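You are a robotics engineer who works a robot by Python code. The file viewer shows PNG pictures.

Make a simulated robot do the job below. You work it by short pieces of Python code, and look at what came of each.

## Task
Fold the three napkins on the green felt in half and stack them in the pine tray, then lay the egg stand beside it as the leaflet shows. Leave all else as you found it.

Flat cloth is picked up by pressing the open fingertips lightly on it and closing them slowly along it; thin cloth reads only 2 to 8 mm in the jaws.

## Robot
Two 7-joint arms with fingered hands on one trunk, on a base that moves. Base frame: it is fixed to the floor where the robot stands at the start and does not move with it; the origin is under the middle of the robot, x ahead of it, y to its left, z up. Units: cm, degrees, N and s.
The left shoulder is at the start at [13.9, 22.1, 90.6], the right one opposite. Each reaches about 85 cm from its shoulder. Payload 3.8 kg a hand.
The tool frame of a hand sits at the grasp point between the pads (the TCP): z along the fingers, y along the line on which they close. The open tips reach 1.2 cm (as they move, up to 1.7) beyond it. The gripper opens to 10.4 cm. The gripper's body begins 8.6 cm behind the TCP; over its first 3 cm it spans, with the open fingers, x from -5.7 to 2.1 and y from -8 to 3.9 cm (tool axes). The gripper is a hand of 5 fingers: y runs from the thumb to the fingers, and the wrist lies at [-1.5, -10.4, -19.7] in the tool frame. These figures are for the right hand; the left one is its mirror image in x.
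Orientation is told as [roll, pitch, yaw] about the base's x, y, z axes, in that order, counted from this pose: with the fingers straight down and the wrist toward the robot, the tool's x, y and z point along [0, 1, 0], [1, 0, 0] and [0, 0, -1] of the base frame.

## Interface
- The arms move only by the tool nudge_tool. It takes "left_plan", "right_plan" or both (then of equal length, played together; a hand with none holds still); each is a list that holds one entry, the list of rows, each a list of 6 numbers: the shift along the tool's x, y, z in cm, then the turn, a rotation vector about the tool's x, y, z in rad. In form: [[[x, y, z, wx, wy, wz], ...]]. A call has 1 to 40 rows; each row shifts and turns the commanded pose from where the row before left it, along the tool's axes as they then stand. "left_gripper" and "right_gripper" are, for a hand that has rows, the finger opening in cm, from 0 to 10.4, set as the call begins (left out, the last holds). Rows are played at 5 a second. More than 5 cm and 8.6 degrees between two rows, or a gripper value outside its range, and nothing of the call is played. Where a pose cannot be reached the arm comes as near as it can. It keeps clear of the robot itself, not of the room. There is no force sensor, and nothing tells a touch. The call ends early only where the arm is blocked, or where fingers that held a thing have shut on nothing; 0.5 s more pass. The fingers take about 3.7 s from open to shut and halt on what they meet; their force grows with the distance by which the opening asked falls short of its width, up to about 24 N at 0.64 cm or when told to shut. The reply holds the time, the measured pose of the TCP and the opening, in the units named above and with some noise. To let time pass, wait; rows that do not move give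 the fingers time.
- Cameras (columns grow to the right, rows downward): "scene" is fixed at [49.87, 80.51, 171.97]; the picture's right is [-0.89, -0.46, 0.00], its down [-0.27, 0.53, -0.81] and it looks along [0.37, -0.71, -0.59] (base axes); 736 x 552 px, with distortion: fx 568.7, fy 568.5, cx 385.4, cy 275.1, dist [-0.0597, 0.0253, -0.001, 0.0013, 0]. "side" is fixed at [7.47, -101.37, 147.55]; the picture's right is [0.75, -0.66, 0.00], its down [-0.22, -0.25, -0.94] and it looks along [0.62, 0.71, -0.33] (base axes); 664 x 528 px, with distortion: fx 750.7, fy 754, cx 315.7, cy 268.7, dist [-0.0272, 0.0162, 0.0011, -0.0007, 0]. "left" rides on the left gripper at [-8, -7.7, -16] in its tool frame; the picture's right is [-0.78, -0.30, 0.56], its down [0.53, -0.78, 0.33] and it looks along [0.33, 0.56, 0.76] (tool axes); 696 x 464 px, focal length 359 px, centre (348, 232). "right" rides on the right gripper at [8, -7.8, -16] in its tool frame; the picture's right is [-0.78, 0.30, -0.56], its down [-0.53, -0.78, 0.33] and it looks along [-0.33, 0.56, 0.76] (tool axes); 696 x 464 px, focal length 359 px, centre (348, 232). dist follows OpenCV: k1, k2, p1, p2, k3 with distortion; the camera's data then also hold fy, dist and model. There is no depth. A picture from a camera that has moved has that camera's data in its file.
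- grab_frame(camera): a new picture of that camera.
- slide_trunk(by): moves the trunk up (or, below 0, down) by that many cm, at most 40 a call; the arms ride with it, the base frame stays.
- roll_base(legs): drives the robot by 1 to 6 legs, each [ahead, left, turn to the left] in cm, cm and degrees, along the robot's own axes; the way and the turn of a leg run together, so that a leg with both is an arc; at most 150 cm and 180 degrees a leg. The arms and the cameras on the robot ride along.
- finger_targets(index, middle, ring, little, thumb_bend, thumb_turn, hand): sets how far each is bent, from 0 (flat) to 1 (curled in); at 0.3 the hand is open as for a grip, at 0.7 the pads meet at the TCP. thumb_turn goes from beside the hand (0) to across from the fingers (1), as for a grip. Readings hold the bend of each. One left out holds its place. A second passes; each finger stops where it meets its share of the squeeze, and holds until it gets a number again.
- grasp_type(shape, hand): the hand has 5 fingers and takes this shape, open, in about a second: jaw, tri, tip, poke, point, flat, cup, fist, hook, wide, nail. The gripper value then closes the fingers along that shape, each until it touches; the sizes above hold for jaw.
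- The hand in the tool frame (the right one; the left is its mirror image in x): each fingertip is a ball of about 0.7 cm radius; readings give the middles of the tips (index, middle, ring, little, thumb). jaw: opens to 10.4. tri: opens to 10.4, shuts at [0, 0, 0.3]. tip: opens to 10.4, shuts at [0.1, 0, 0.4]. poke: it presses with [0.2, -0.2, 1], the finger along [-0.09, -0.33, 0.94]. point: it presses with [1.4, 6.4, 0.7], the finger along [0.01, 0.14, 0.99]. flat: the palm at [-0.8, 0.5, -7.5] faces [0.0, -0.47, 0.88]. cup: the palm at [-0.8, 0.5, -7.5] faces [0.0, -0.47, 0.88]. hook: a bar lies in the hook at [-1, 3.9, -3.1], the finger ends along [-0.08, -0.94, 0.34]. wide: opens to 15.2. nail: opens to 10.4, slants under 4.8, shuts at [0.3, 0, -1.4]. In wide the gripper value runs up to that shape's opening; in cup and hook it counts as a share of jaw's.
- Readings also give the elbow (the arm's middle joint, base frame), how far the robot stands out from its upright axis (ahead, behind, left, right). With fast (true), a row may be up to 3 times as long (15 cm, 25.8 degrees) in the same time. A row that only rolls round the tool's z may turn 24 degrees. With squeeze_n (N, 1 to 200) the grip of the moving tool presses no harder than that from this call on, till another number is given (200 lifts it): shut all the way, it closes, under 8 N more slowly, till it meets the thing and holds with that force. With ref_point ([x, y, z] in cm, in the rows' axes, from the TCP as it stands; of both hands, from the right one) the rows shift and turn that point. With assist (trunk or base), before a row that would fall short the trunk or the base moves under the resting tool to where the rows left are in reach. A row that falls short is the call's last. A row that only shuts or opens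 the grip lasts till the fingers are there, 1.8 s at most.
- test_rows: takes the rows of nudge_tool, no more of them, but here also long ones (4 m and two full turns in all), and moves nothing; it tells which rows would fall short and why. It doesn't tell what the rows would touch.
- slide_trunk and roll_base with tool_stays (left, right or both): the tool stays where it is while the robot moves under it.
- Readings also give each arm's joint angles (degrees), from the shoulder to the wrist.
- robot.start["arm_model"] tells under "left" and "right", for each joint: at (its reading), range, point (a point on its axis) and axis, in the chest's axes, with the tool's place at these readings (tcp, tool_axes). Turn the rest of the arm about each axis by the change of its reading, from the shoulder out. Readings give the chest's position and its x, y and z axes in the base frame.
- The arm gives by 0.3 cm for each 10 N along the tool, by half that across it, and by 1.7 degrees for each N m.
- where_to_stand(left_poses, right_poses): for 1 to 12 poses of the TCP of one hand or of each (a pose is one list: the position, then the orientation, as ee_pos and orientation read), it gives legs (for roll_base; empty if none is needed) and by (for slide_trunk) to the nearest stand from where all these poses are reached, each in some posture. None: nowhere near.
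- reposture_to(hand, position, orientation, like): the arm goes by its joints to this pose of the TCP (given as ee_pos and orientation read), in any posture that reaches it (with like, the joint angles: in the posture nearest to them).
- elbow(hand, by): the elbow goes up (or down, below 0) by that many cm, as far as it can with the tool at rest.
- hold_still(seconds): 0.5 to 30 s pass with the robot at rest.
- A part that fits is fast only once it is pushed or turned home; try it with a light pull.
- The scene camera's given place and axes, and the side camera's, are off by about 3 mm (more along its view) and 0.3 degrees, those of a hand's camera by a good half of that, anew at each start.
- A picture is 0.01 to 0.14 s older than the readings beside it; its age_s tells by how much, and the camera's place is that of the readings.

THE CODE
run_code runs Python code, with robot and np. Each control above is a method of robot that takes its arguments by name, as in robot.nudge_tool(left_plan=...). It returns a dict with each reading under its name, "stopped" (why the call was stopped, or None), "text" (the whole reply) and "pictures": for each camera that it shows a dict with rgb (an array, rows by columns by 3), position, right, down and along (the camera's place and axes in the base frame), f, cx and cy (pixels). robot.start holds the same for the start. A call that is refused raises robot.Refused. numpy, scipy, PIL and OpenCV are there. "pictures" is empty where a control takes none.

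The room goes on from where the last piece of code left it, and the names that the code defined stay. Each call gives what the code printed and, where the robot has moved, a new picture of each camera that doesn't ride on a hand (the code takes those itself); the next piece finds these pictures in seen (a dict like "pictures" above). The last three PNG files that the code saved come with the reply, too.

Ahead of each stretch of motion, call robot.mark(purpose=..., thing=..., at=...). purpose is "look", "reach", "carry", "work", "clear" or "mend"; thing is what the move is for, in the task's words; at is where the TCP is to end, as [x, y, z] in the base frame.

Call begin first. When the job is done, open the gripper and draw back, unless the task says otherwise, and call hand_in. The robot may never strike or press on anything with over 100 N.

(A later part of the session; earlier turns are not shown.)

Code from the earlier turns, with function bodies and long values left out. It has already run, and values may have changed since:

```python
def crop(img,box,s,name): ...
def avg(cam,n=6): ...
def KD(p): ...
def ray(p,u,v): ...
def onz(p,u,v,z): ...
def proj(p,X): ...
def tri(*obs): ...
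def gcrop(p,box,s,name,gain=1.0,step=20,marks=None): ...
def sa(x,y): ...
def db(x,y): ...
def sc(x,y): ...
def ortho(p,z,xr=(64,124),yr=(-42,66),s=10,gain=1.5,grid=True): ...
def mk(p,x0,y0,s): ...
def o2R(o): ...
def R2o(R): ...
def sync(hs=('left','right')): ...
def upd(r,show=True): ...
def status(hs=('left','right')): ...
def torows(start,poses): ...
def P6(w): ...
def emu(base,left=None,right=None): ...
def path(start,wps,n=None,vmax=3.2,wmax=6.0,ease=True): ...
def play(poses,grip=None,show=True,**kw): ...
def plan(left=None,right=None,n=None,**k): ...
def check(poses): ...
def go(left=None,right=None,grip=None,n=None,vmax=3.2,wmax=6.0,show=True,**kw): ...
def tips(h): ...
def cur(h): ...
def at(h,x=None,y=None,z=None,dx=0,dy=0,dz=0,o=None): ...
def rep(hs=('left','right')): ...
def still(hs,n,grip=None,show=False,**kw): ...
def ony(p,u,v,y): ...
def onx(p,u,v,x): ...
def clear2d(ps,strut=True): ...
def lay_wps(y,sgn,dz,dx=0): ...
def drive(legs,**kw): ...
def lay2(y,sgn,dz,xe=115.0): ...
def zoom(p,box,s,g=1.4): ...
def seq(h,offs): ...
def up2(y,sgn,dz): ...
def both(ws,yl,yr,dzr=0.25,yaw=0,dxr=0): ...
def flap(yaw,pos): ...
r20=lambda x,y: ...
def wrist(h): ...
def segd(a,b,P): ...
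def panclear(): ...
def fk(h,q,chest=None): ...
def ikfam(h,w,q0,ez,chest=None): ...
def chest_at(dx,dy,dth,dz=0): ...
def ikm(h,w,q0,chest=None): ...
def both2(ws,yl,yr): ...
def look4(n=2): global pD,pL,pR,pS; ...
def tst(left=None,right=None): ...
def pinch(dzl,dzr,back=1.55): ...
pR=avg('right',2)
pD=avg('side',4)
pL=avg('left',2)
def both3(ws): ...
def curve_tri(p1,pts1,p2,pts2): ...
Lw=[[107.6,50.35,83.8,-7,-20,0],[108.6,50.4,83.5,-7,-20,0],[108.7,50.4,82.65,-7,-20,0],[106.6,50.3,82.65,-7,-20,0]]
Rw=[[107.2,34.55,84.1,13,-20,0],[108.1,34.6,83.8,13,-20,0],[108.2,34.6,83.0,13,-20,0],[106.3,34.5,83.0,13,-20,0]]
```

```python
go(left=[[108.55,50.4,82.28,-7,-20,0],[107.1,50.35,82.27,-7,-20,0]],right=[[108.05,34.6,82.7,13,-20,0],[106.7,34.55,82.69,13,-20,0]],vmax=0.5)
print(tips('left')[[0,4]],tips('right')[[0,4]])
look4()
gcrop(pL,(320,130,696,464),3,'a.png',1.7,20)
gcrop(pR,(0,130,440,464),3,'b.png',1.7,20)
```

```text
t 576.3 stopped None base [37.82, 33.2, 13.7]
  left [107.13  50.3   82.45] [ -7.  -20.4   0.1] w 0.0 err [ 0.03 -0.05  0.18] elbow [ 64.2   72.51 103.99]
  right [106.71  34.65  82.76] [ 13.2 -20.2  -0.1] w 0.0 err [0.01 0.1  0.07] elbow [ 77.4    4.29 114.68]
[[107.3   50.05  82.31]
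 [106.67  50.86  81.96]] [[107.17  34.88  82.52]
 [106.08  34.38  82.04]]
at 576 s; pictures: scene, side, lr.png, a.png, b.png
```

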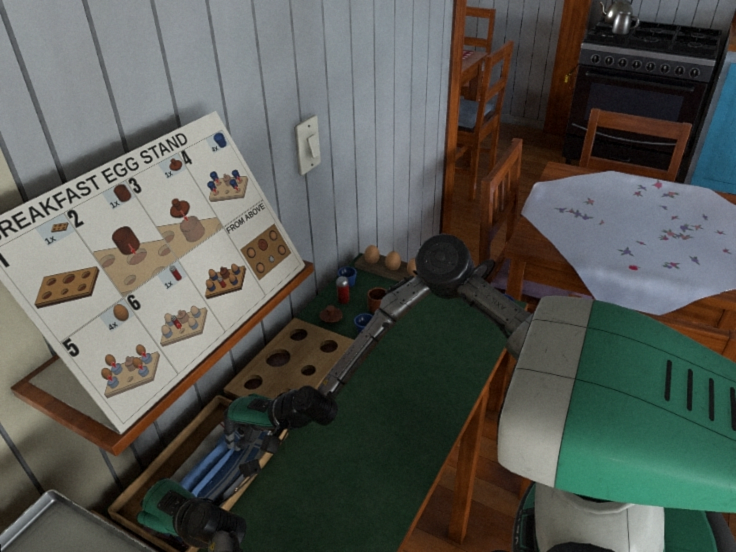

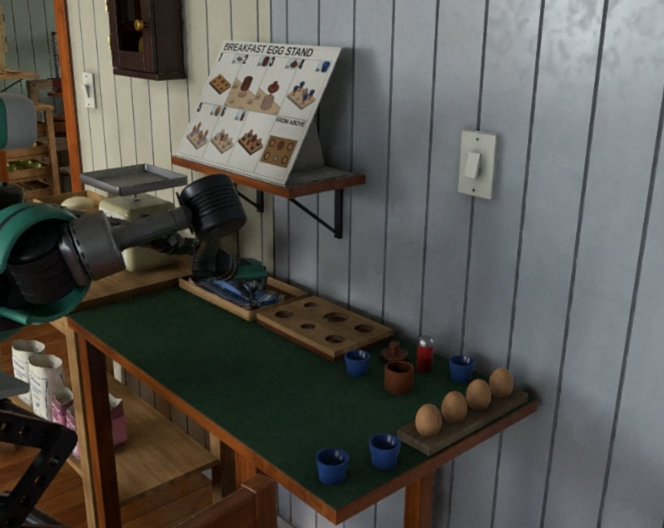

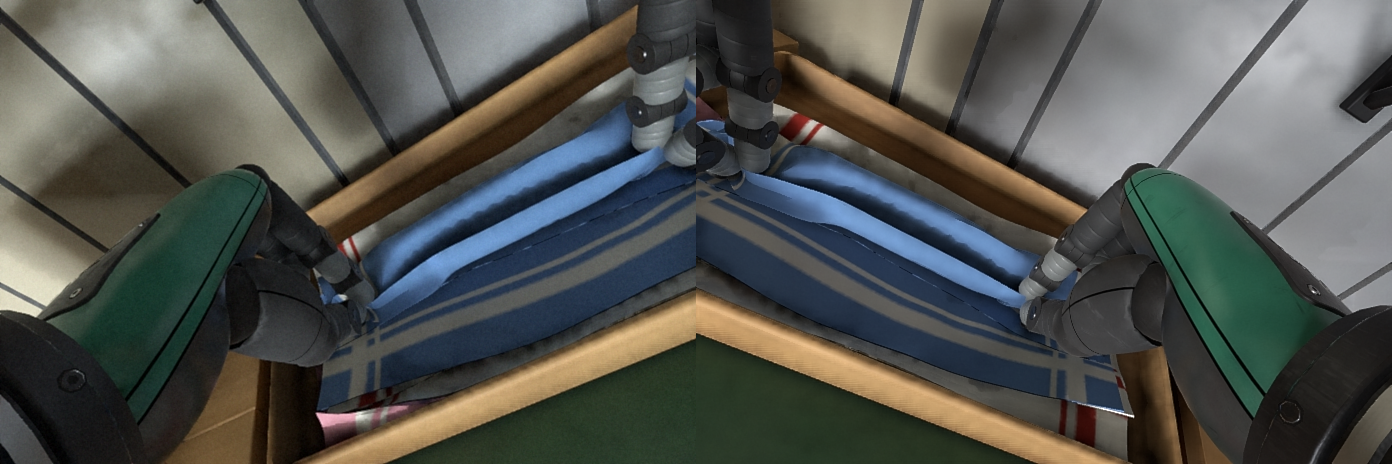

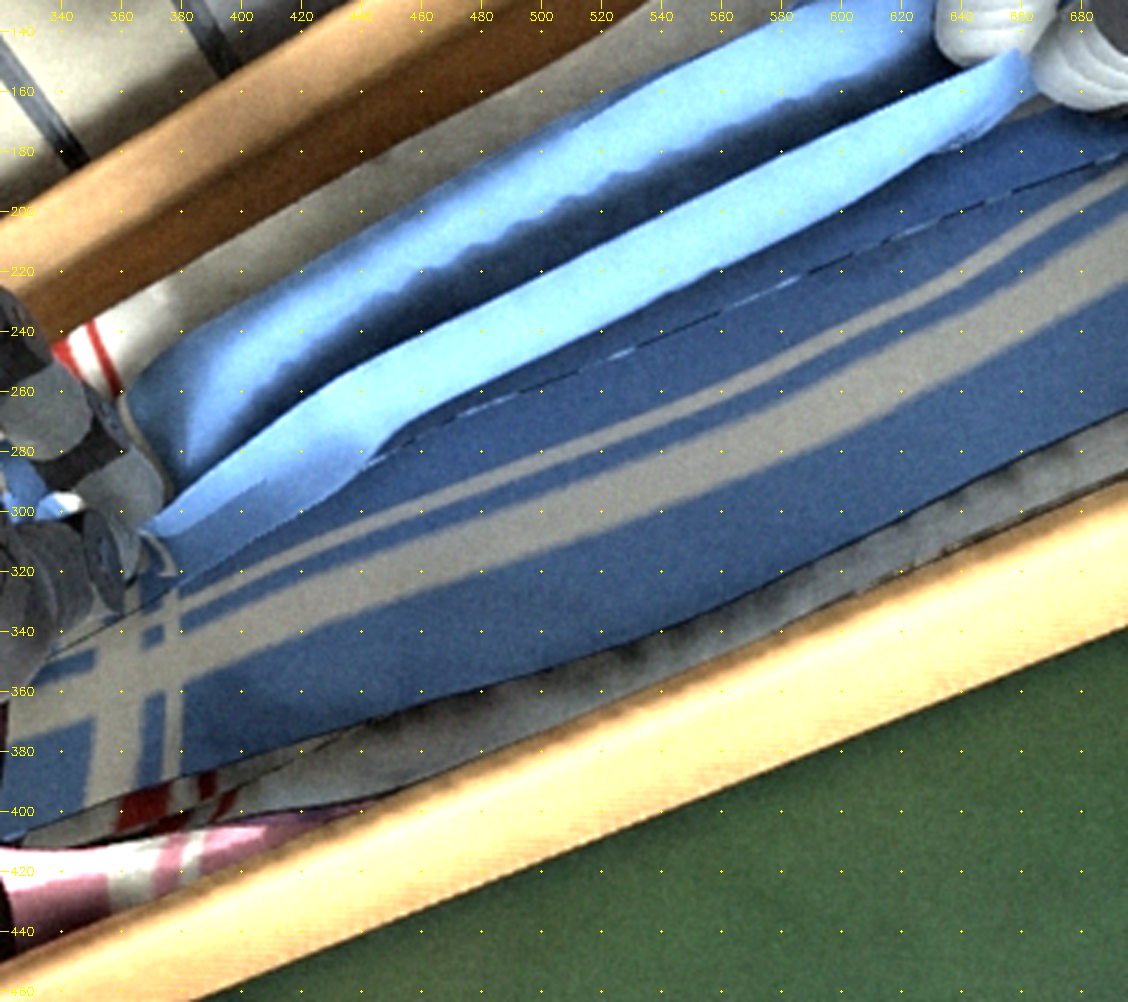

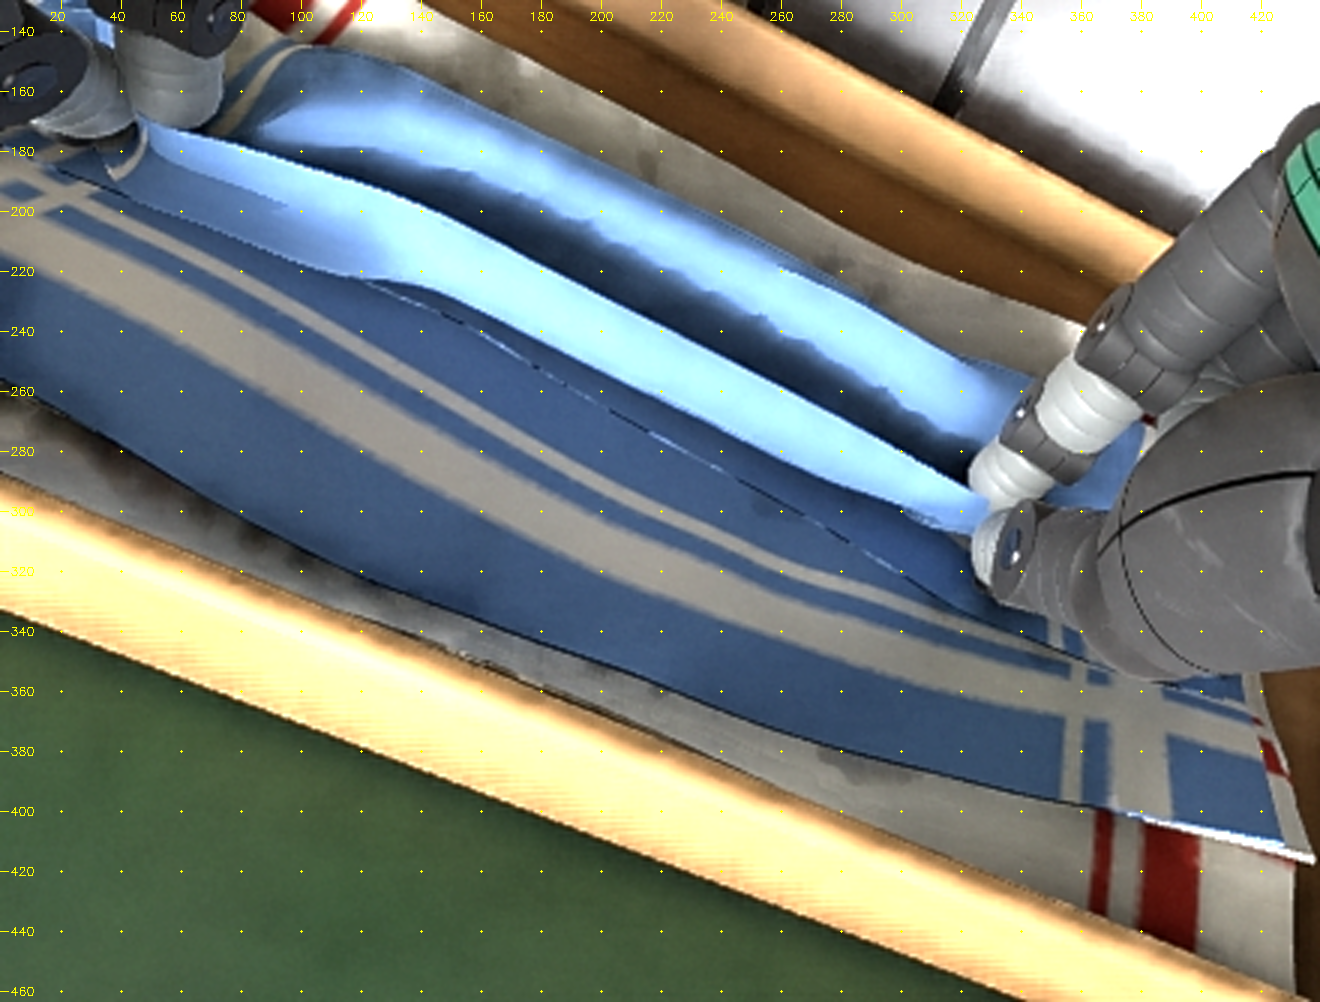

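```python
Lw=[[107.3,50.35,84.3,-7,-21,0],[109.8,50.3,86.3,-7,-25,0],[112.6,50.3,86.0,-7,-27,0],[114.0,50.3,84.7,-7,-27,0]]
Rw=[[106.9,34.55,84.6,13,-21,0],[109.5,34.55,86.6,13,-25,0],[112.4,34.55,86.3,13,-27,0],[113.8,34.55,85.0,13,-27,0]]
ps=plan(left=Lw,right=Rw,vmax=1.1)
print(len(ps['left']),clear2d(ps['left']),clear2d(ps['right']))
print(check(ps))
```

```text
14 (np.float64(4.574389561298602), 'wall', 13) (np.float64(4.761165821604081), 'wall', 13)
True
at 576 s; pictures: scene, side
```

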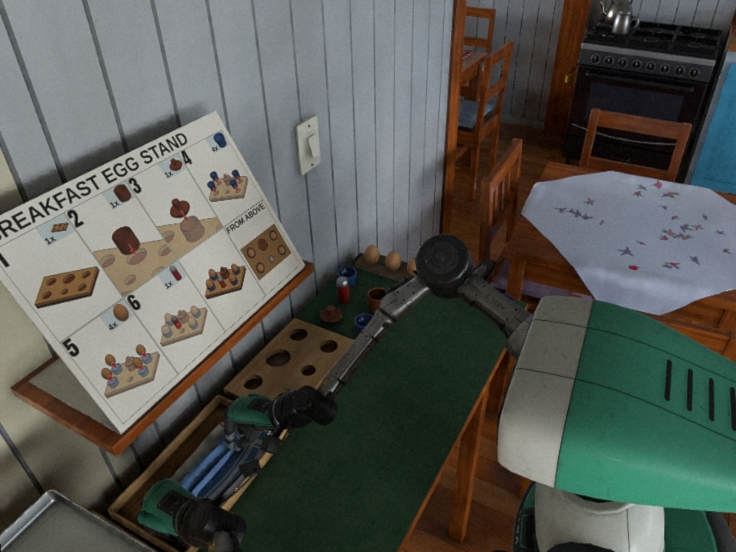

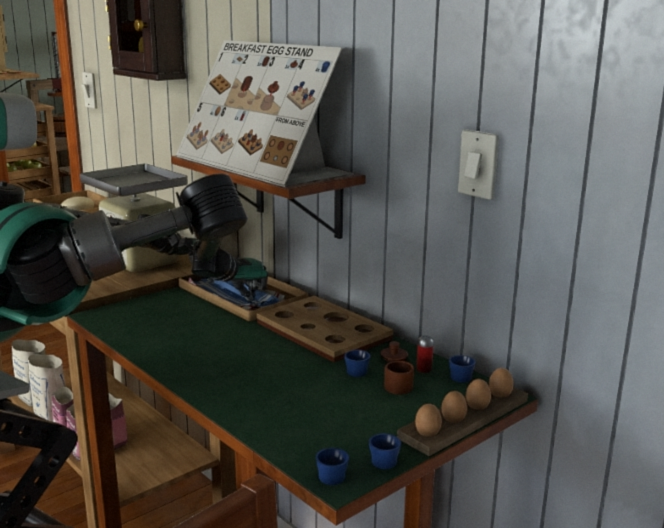

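```python
robot.mark(purpose='carry',thing='blue napkin',at=[114,42.5,84.8])
play(ps)
print(tips('left')[[0,4]],tips('right')[[0,4]])
look4()
```

```text
t 579.7 stopped None base [37.82, 33.2, 13.7]
  left [113.99  50.27  84.79] [ -6.9 -26.8   0. ] w 0.0 err [-0.01 -0.03  0.09] elbow [ 66.7   67.78 104.  ]
  right [113.8   34.6   85.08] [ 13.  -27.   -0.1] w 0.0 err [0.   0.05 0.08] elbow [ 78.2    5.81 112.91]
[[114.17  50.02  84.67]
 [113.59  50.83  84.25]] [[114.29  34.83  84.89]
 [113.26  34.33  84.29]]
at 581 s; pictures: scene, side, d.png, s.png, lr.png
```

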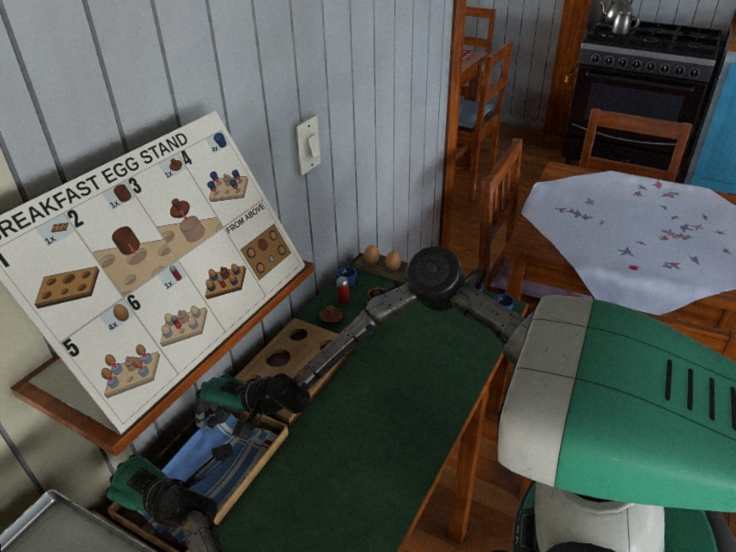

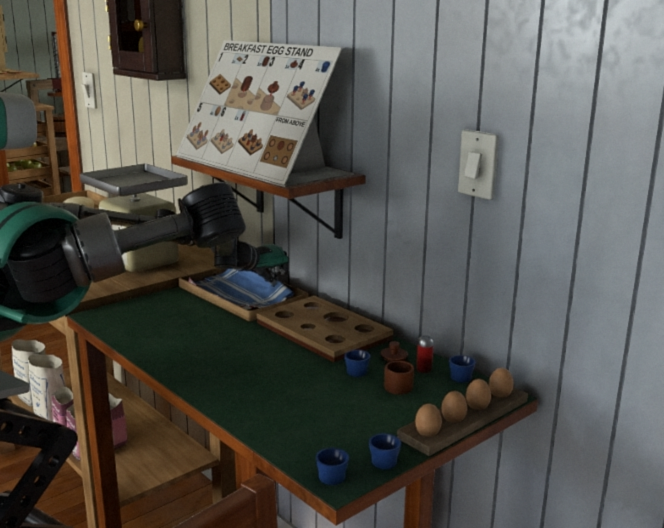

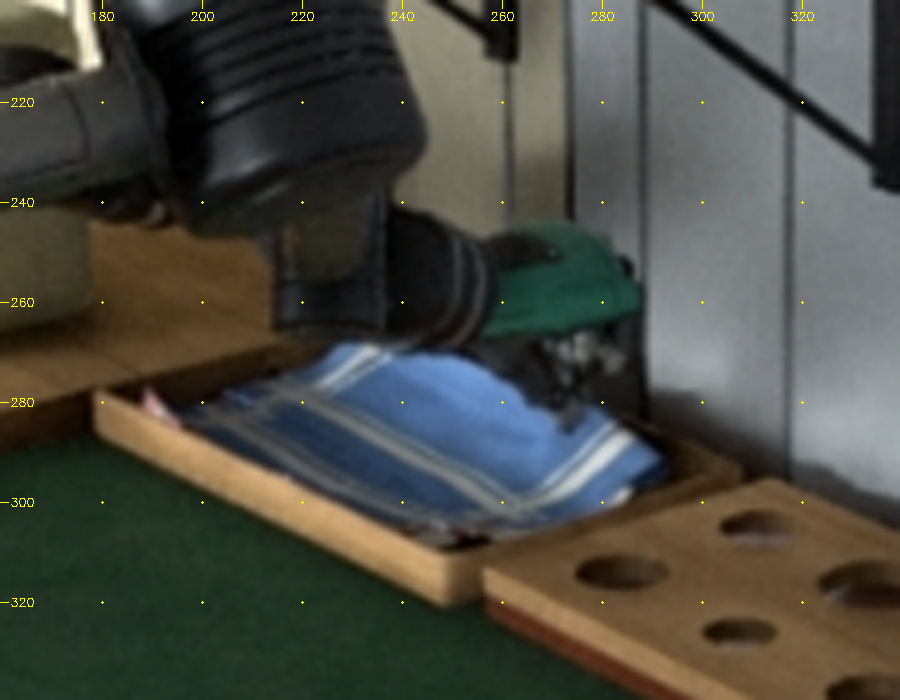

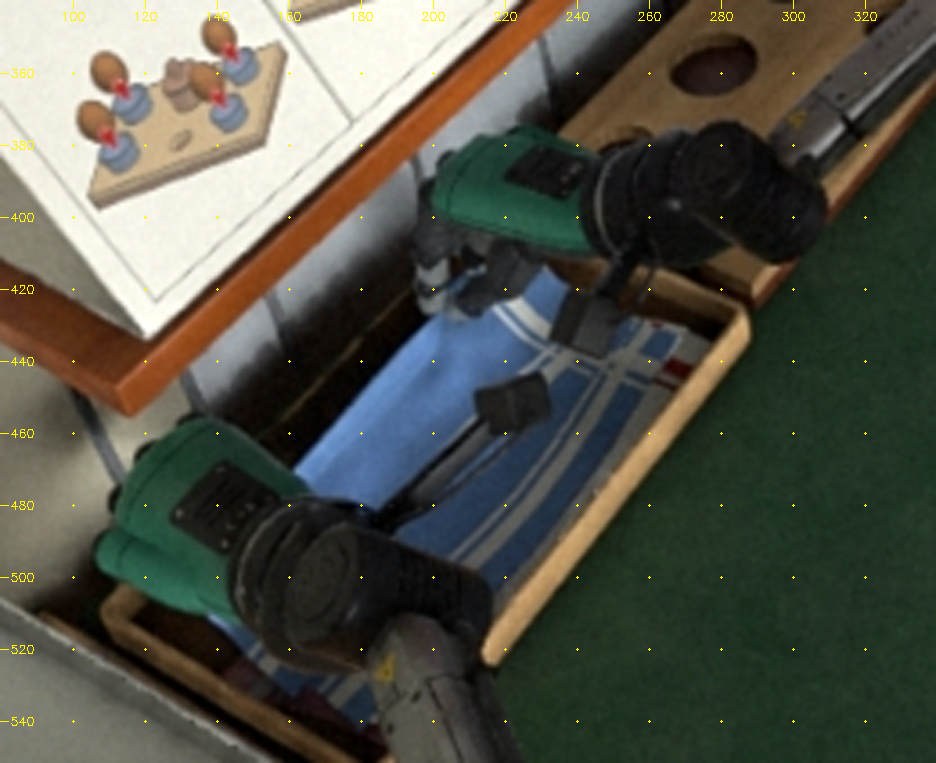

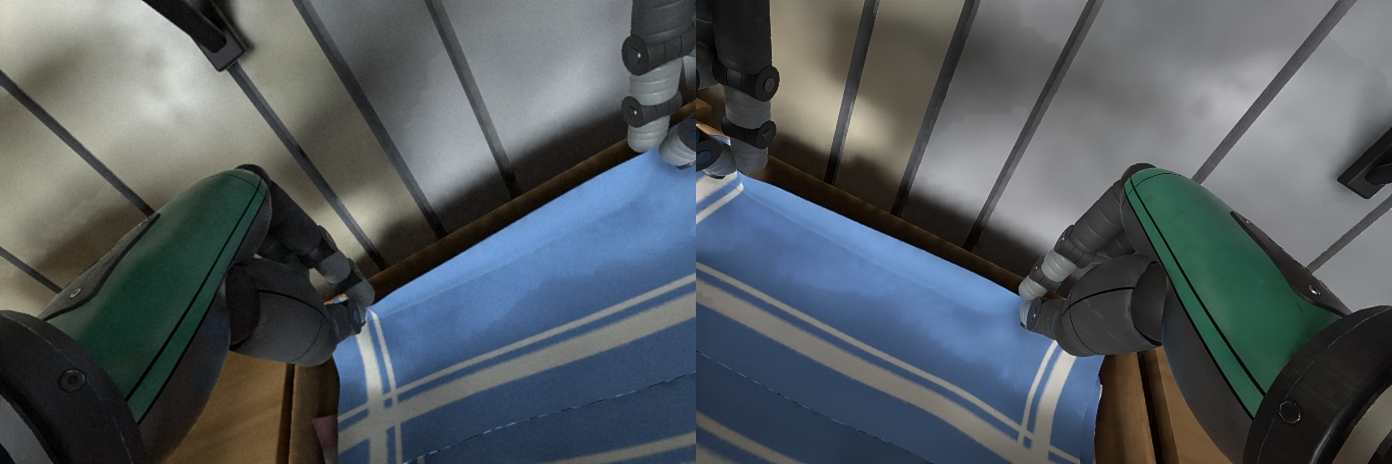

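```python
h0=[onz(pL,560,411,82.2),onz(pR,100,404,82.2)]
print(h0)
robot.mark(purpose='work',thing='blue napkin',at=[111.4,42.5,83.2])
go(left=[[114.3,50.3,83.35,-7,-24,0],[113.3,50.3,82.95,-7,-22,0],[111.6,50.25,82.85,-7,-20,0]],right=[[114.2,34.55,83.65,13,-24,0],[113.2,34.55,83.25,13,-22,0],[111.6,34.5,83.15,13,-20,0]],vmax=0.6)
print(tips('left')[[0,4]],tips('right')[[0,4]])
look4()
gcrop(pL,(320,130,696,464),3,'a.png',1.7,20)
gcrop(pR,(0,130,440,464),3,'b.png',1.7,20)
```

```text
[array([106.46,  44.05,  82.2 ]), array([106.24,  41.85,  82.2 ])]
t 583.2 stopped None base [37.82, 33.2, 13.7]
  left [111.62  50.19  82.99] [ -7.2 -20.3  -0.1] w 0.0 err [ 0.02 -0.06  0.14] elbow [ 66.4  68.7 104.6]
  right [111.63  34.57  83.2 ] [ 12.7 -19.9   0.1] w 0.0 err [0.03 0.07 0.05] elbow [ 78.11   5.11 112.61]
[[111.79  49.93  82.85]
 [111.16  50.75  82.5 ]] [[112.09  34.8   82.95]
 [110.99  34.29  82.49]]
at 583 s; pictures: scene, side, lr.png, a.png, b.png
```

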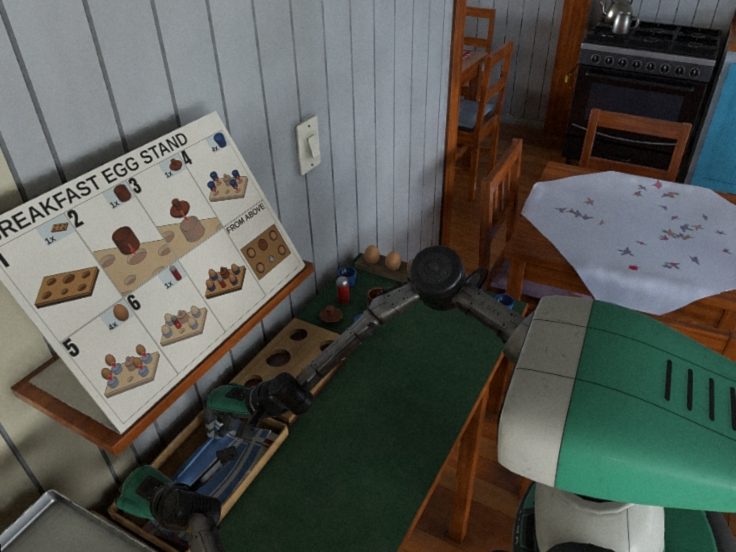

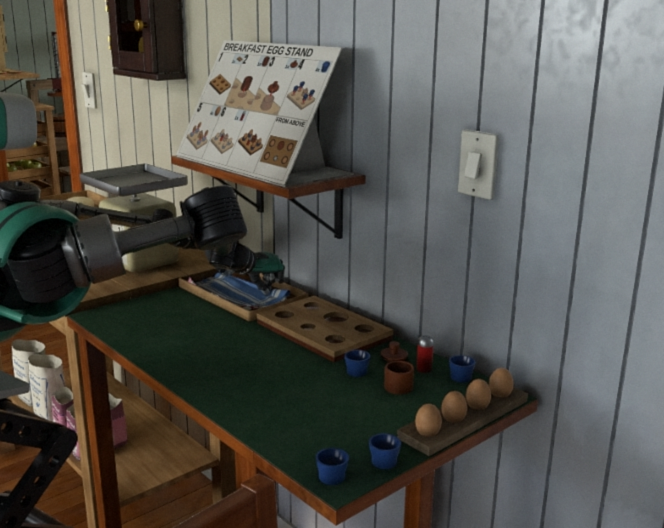

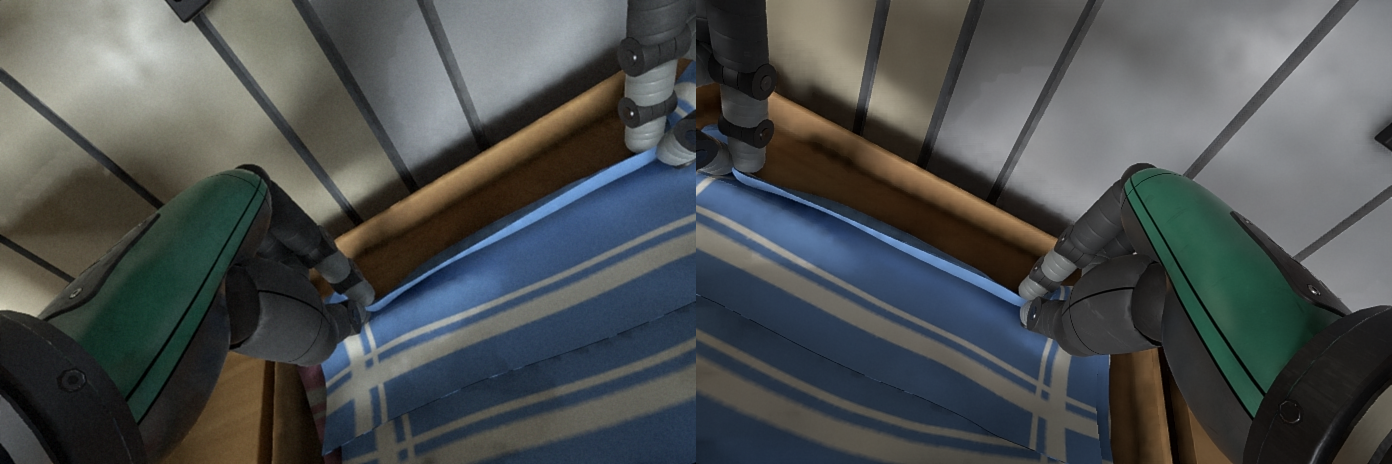

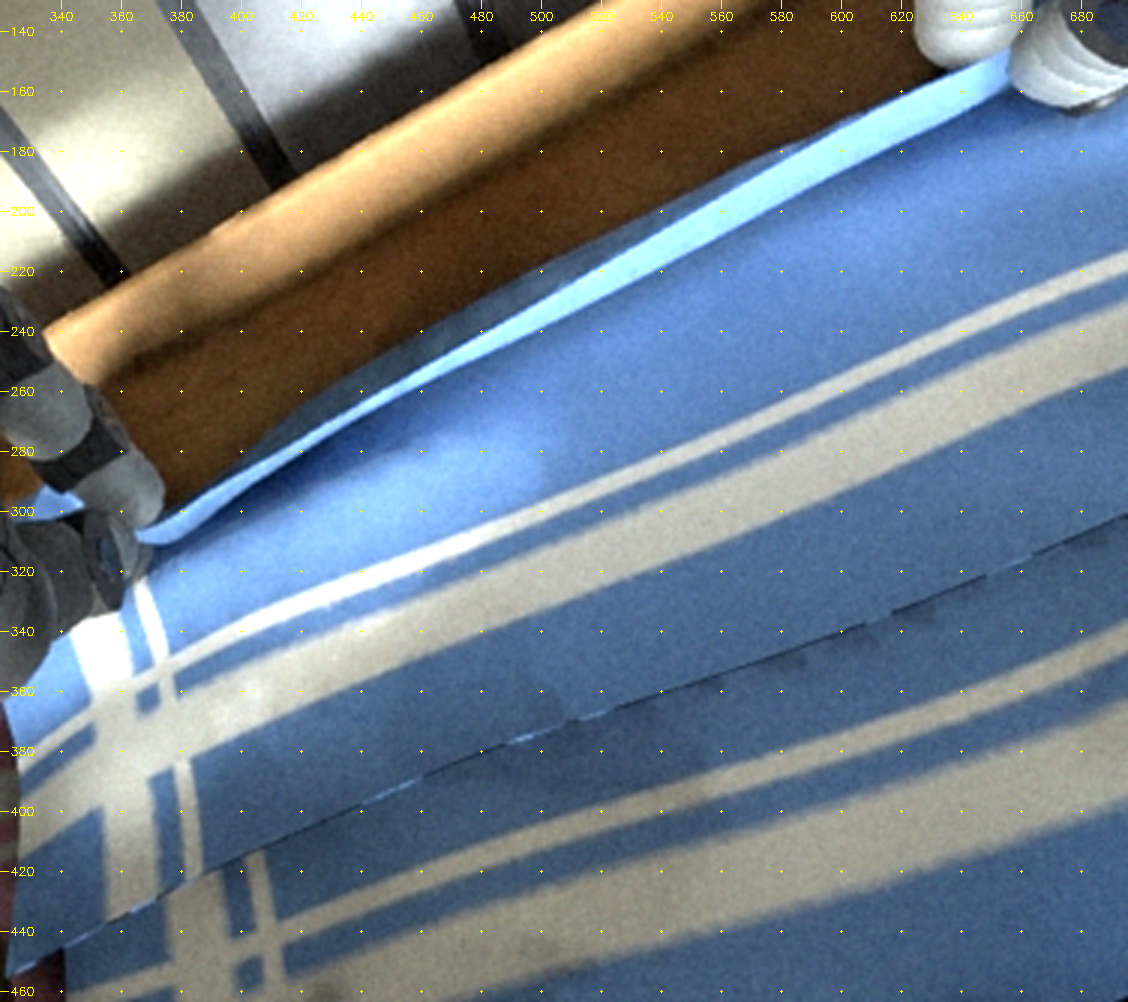

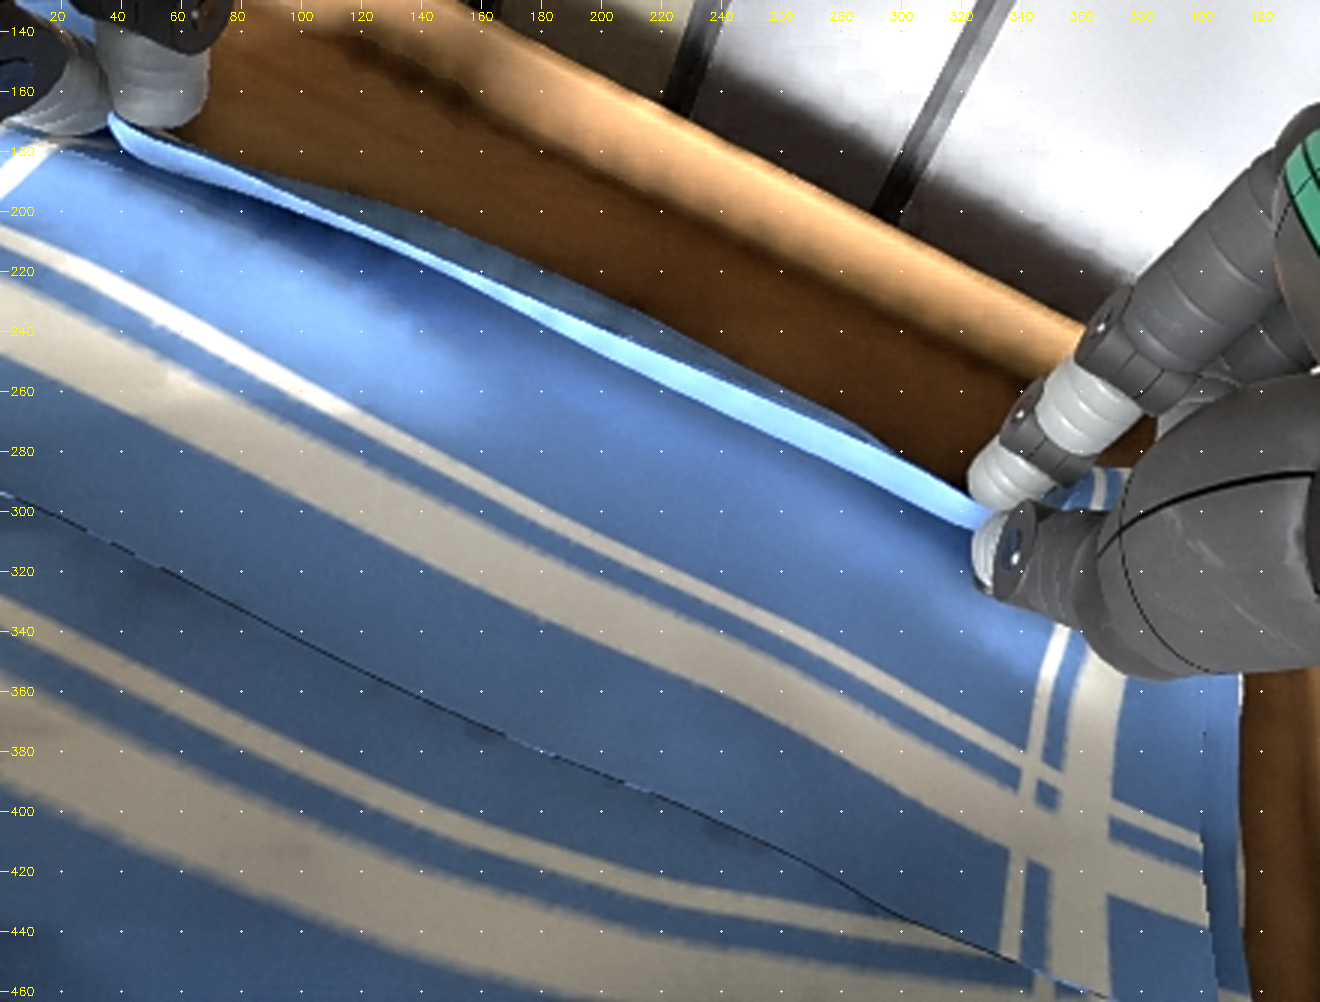

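```python
robot.mark(purpose='mend',thing='blue napkin',at=[101,42.5,93])
Lw=[[110.8,50.25,86,-7,-25,0],[108,50.2,89.8,-7,-31,0],[105.2,50.1,92.4,-7,-33,0],[103,50.05,92.9,-7,-33,0],[101.0,50.0,92.8,-7,-32,0]]
Rw=[[110.8,34.5,86.3,13,-25,0],[108,34.45,90.1,13,-31,0],[105.2,34.35,92.7,13,-33,0],[103,34.3,93.25,13,-33,0],[100.8,34.25,93.15,13,-32,0]]
ps=plan(left=Lw,right=Rw,vmax=1.2)
print(len(ps['left']),clear2d(ps['left']),clear2d(ps['right']))
if check(ps): play(ps)
print(tips('left')[[0,4]],tips('right')[[0,4]])
look4()
gcrop(pL,(340,280,696,464),3,'a.png',1.4,20)
gcrop(pR,(0,280,400,464),3,'b.png',1.4,20)
gcrop(pD,(180,245,280,315),9,'c.png',1.6,10)
```

```text
20 (np.float64(5.848100122863531), 'strut', 11) (np.float64(5.664933733883959), 'strut', 11)
t 587.6 stopped None base [37.82, 33.2, 13.7]
  left [101.02  49.94  92.94] [ -6.9 -32.    0.1] w 0.0 err [ 0.02 -0.06  0.14] elbow [ 59.71  78.01 106.59]
  right [100.81  34.37  93.24] [ 13.1 -32.   -0.2] w 0.0 err [0.01 0.12 0.09] elbow [ 74.49  -1.08 116.1 ]
[[101.21  49.69  92.84]
 [100.67  50.5   92.37]] [[101.29  34.69  93.04]
 [100.34  34.1   92.41]]
at 591 s; pictures: scene, side, a.png, b.png, c.png
```

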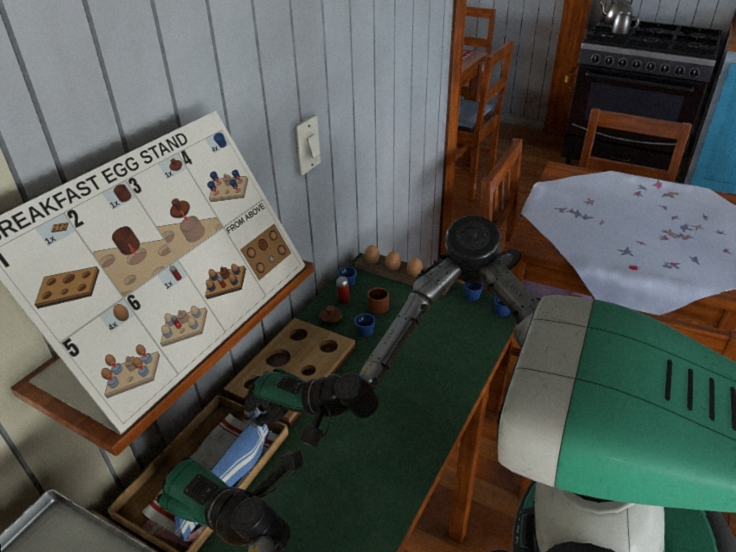

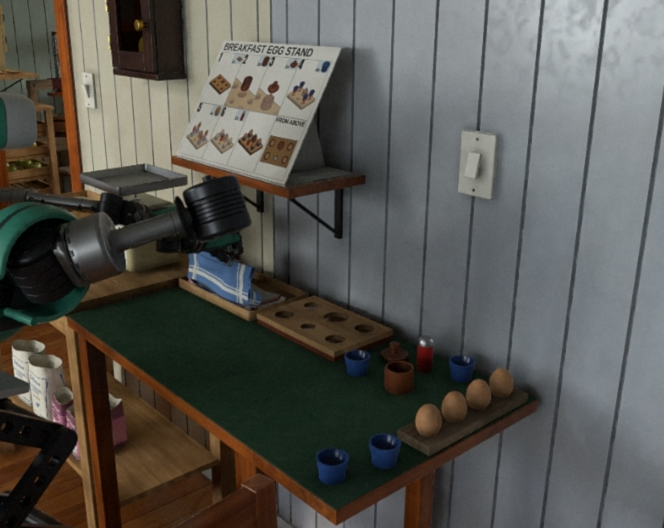

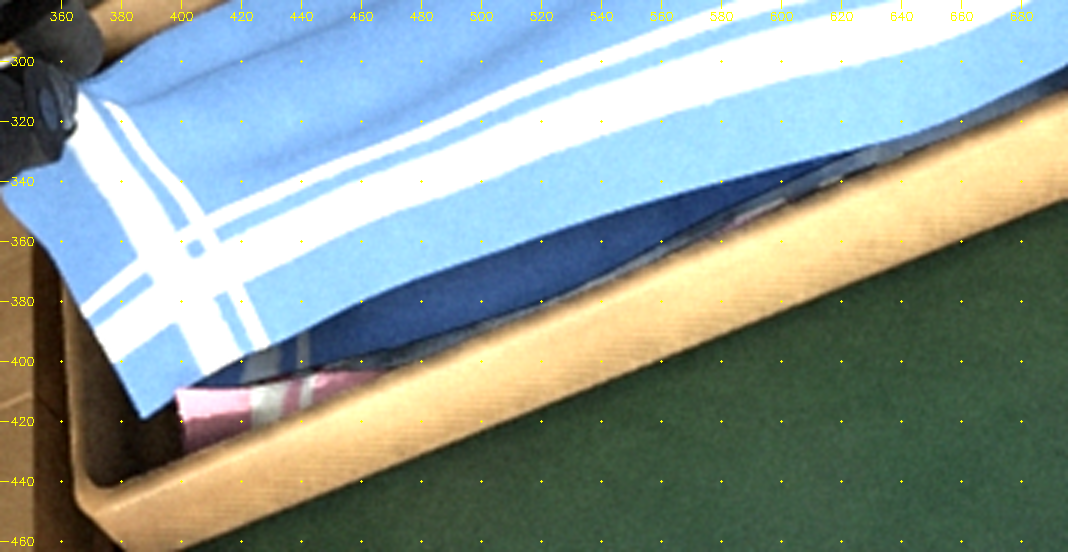

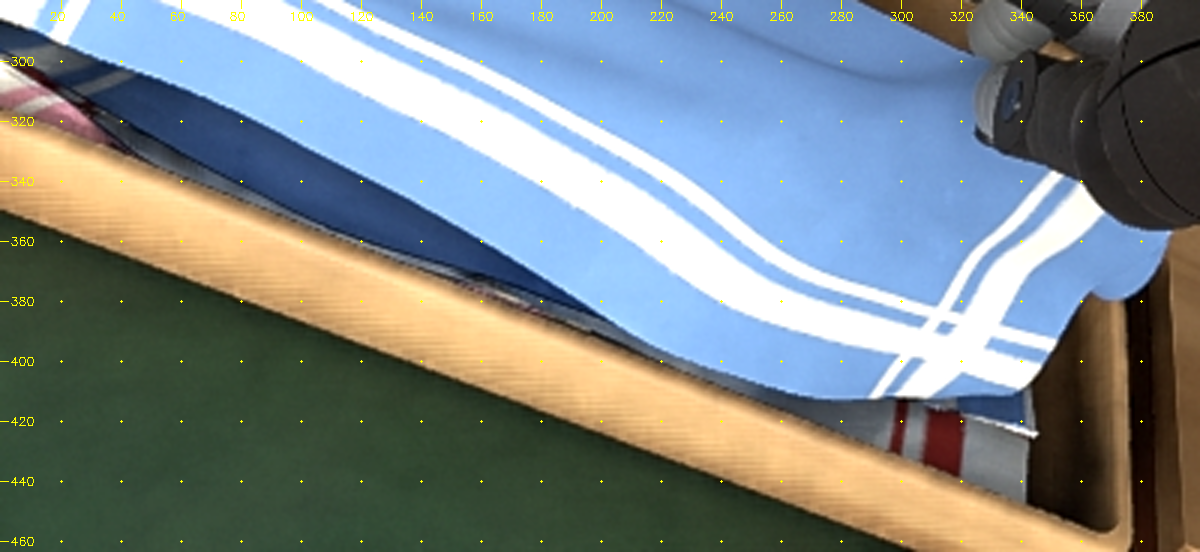

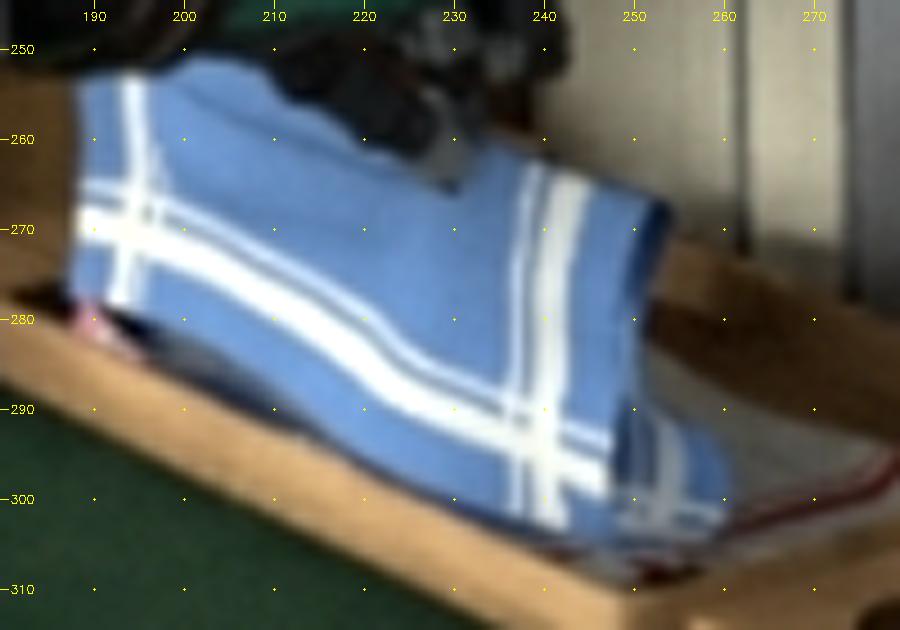

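```python
print('short L corner',tri((pL,387,419),(pD,187.3,278.5)))
print('short L thin',tri((pL,426.5,395),(pR,20,294)))
print('long L thin',tri((pL,441,403),(pR,28,311)))
print('short R thin',tri((pR,293,412),(pD,237,302)))
print('short R wide',tri((pR,306,412),(pD,241,303.5)))
hemR=[(20,294),(60,309),(100,327),(140,347),(180,373),(220,396),(260,410),(293,412)]
_=curve_tri(pL,[(426,395),(460,380),(500,364),(540,351),(580,340),(620,330),(660,317),(690,303)],pR,hemR)
for u,v in [(100,350),(140,366),(180,378),(320,416),(340,422)]: print('long',onz(pR,u,v,82.0))
```

```text
short L corner (array([101.3 ,  53.91,  82.67]), [0.3, 0.3])
short L thin (array([100.9 ,  50.2 ,  84.25]), [0.0, 0.0])
long L thin (array([101.21,  49.88,  82.74]), [0.04, 0.04])
short R thin (array([101.37,  32.68,  82.65]), [0.25, 0.25])
short R wide (array([101.85,  31.73,  82.47]), [0.29, 0.29])
(426, 395) 0.2 [103.16  51.16  81.5 ]
(460, 380) 0.1 [102.25  48.22  82.65]
(500, 364) 0.1 [100.26  45.25  85.  ]
(540, 351) 0.1 [100.54  42.98  84.35]
(580, 340) 0.2 [98.98 41.14 85.9 ]
(620, 330) 0.1 [98.83 39.34 85.65]
(660, 317) 0.1 [97.41 38.2  87.3 ]
(690, 303) 0.1 [102.18  34.22  81.1 ]
long [101.17  45.38  82.  ]
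long [101.16  42.83  82.  ]
long [101.41  40.31  82.  ]
long [102.71  30.36  82.  ]
long [102.88  28.74  82.  ]
at 591 s; pictures: none, as the robot has not moved
```

```python
robot.mark(purpose='carry',thing='blue napkin',at=[111.3,42.2,84.4])
Lw=[[101.6,49.9,92.0,-7,-32,0],[103.6,49.9,91.0,-7,-32,0],[105.9,49.9,89.3,-7,-31,0]]
Rw=[[101.6,34.15,92.5,13,-32,0],[103.8,34.15,91.5,13,-32,0],[106.2,34.15,89.7,13,-31,0]]
go(left=Lw,right=Rw,vmax=0.9)
print(tips('left')[[0,4]],tips('right')[[0,4]])
look4()
gcrop(pL,(340,230,696,464),3,'a.png',1.4,20)
gcrop(pR,(0,230,400,464),3,'b.png',1.4,20)
gcrop(pD,(180,245,290,315),9,'c.png',1.6,10)
```

```text
t 594.8 stopped None base [37.82, 33.2, 13.7]
  left [105.9   49.86  89.44] [ -7.1 -31.3   0.1] w 0.0 err [ 0.   -0.04  0.14] elbow [ 62.3   75.19 105.3 ]
  right [106.22  34.26  89.7 ] [ 12.9 -31.4  -0.1] w 0.0 err [ 0.02  0.11 -0.  ] elbow [ 76.     0.91 114.51]
[[106.09  49.6   89.33]
 [105.54  50.42  88.87]] [[106.69  34.58  89.5 ]
 [105.8   33.89  88.78]]
at 598 s; pictures: scene, side, a.png, b.png, c.png
```

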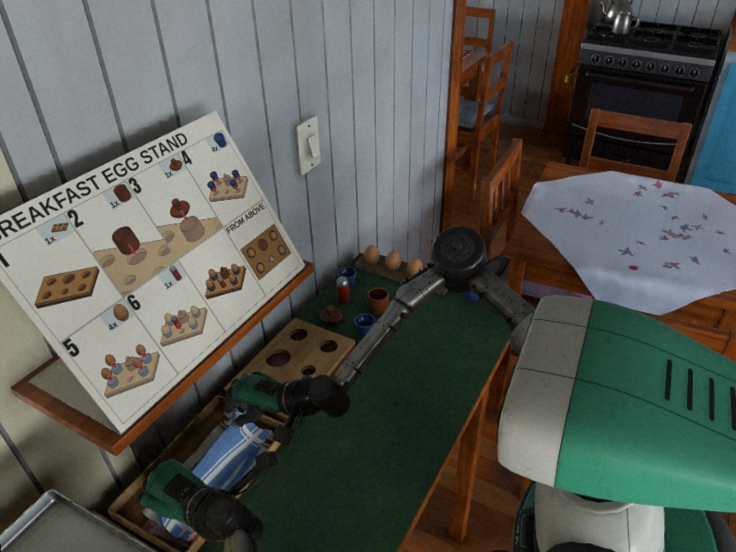

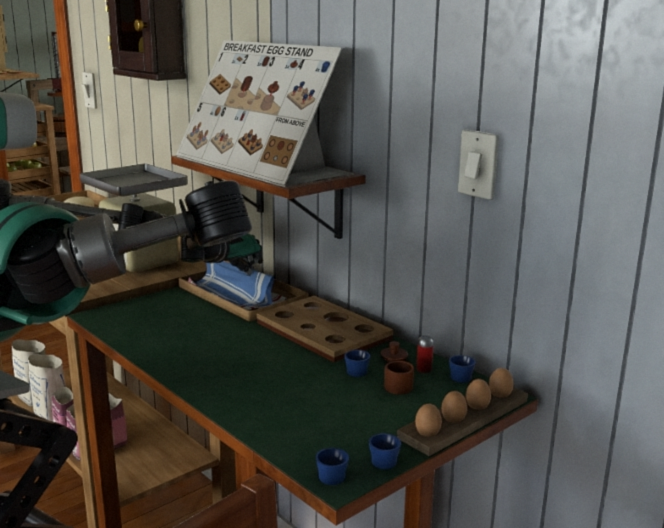

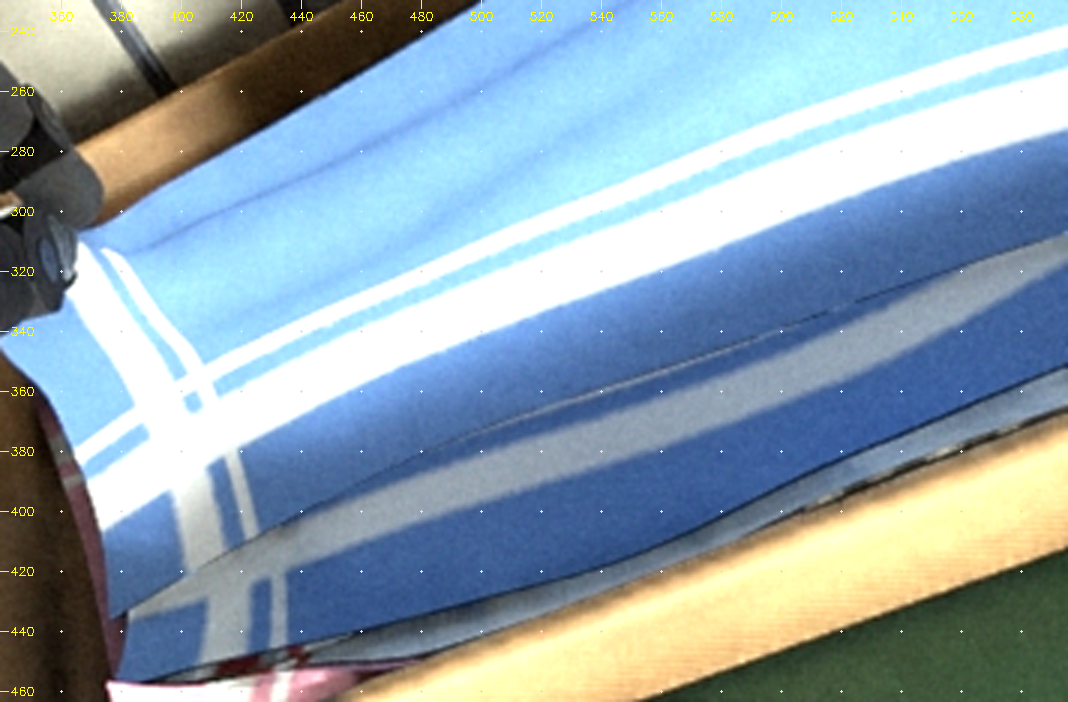

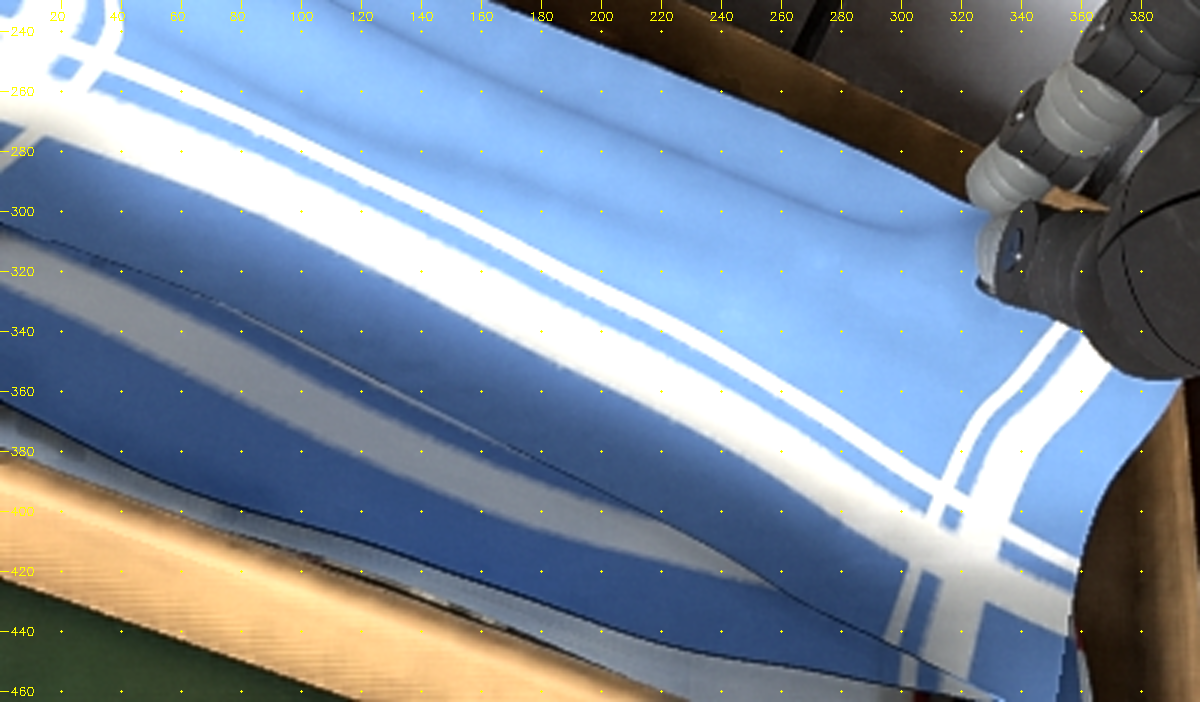

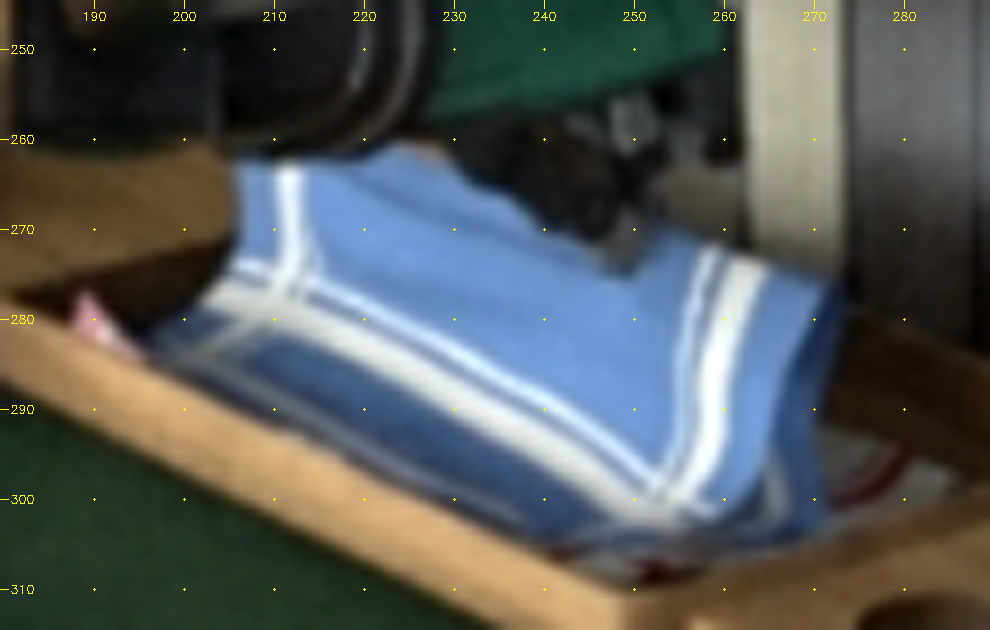

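```python
for n,p,u,v in [('short Lc',pL,375,437),('long Lc',pL,379,457),('short mid',pL,540,359),('long mid',pL,540,416),('short R',pR,296,446),('long R',pR,300,459)]:
    print(n,onz(p,u,v,82.0))
Lw=[[108.2,49.9,87.2,-7,-28,0],[110.6,49.9,85.2,-7,-24,0],[112.3,49.9,83.8,-7,-21,0]]
Rw=[[108.3,34.15,87.5,13,-28,0],[110.6,34.15,85.5,13,-24,0],[112.2,34.15,84.1,13,-21,0]]
go(left=Lw,right=Rw,vmax=1.0)
print(tips('left')[[0,4]],tips('right')[[0,4]])
look4()
```

```text
short Lc [103.46  53.31  82.  ]
long Lc [102.27  53.17  82.  ]
short mid [103.99  43.15  82.  ]
long mid [101.27  44.53  82.  ]
short R [102.87  32.58  82.  ]
long R [102.29  32.22  82.  ]
t 605.6 stopped None base [37.82, 33.2, 13.7]
  left [112.29  49.78  83.93] [ -7.  -21.3   0. ] w 0.0 err [-0.01 -0.12  0.13] elbow [ 66.7   68.1  104.88]
  right [112.21  34.21  84.09] [ 12.9 -21.1  -0.1] w 0.0 err [ 0.01  0.06 -0.01] elbow [ 78.01   4.89 112.88]
[[112.46  49.52  83.79]
 [111.84  50.34  83.43]] [[112.64  34.53  83.81]
 [111.71  33.8   83.44]]
at 607 s; pictures: scene, side, d.png, s.png, lr.png
```

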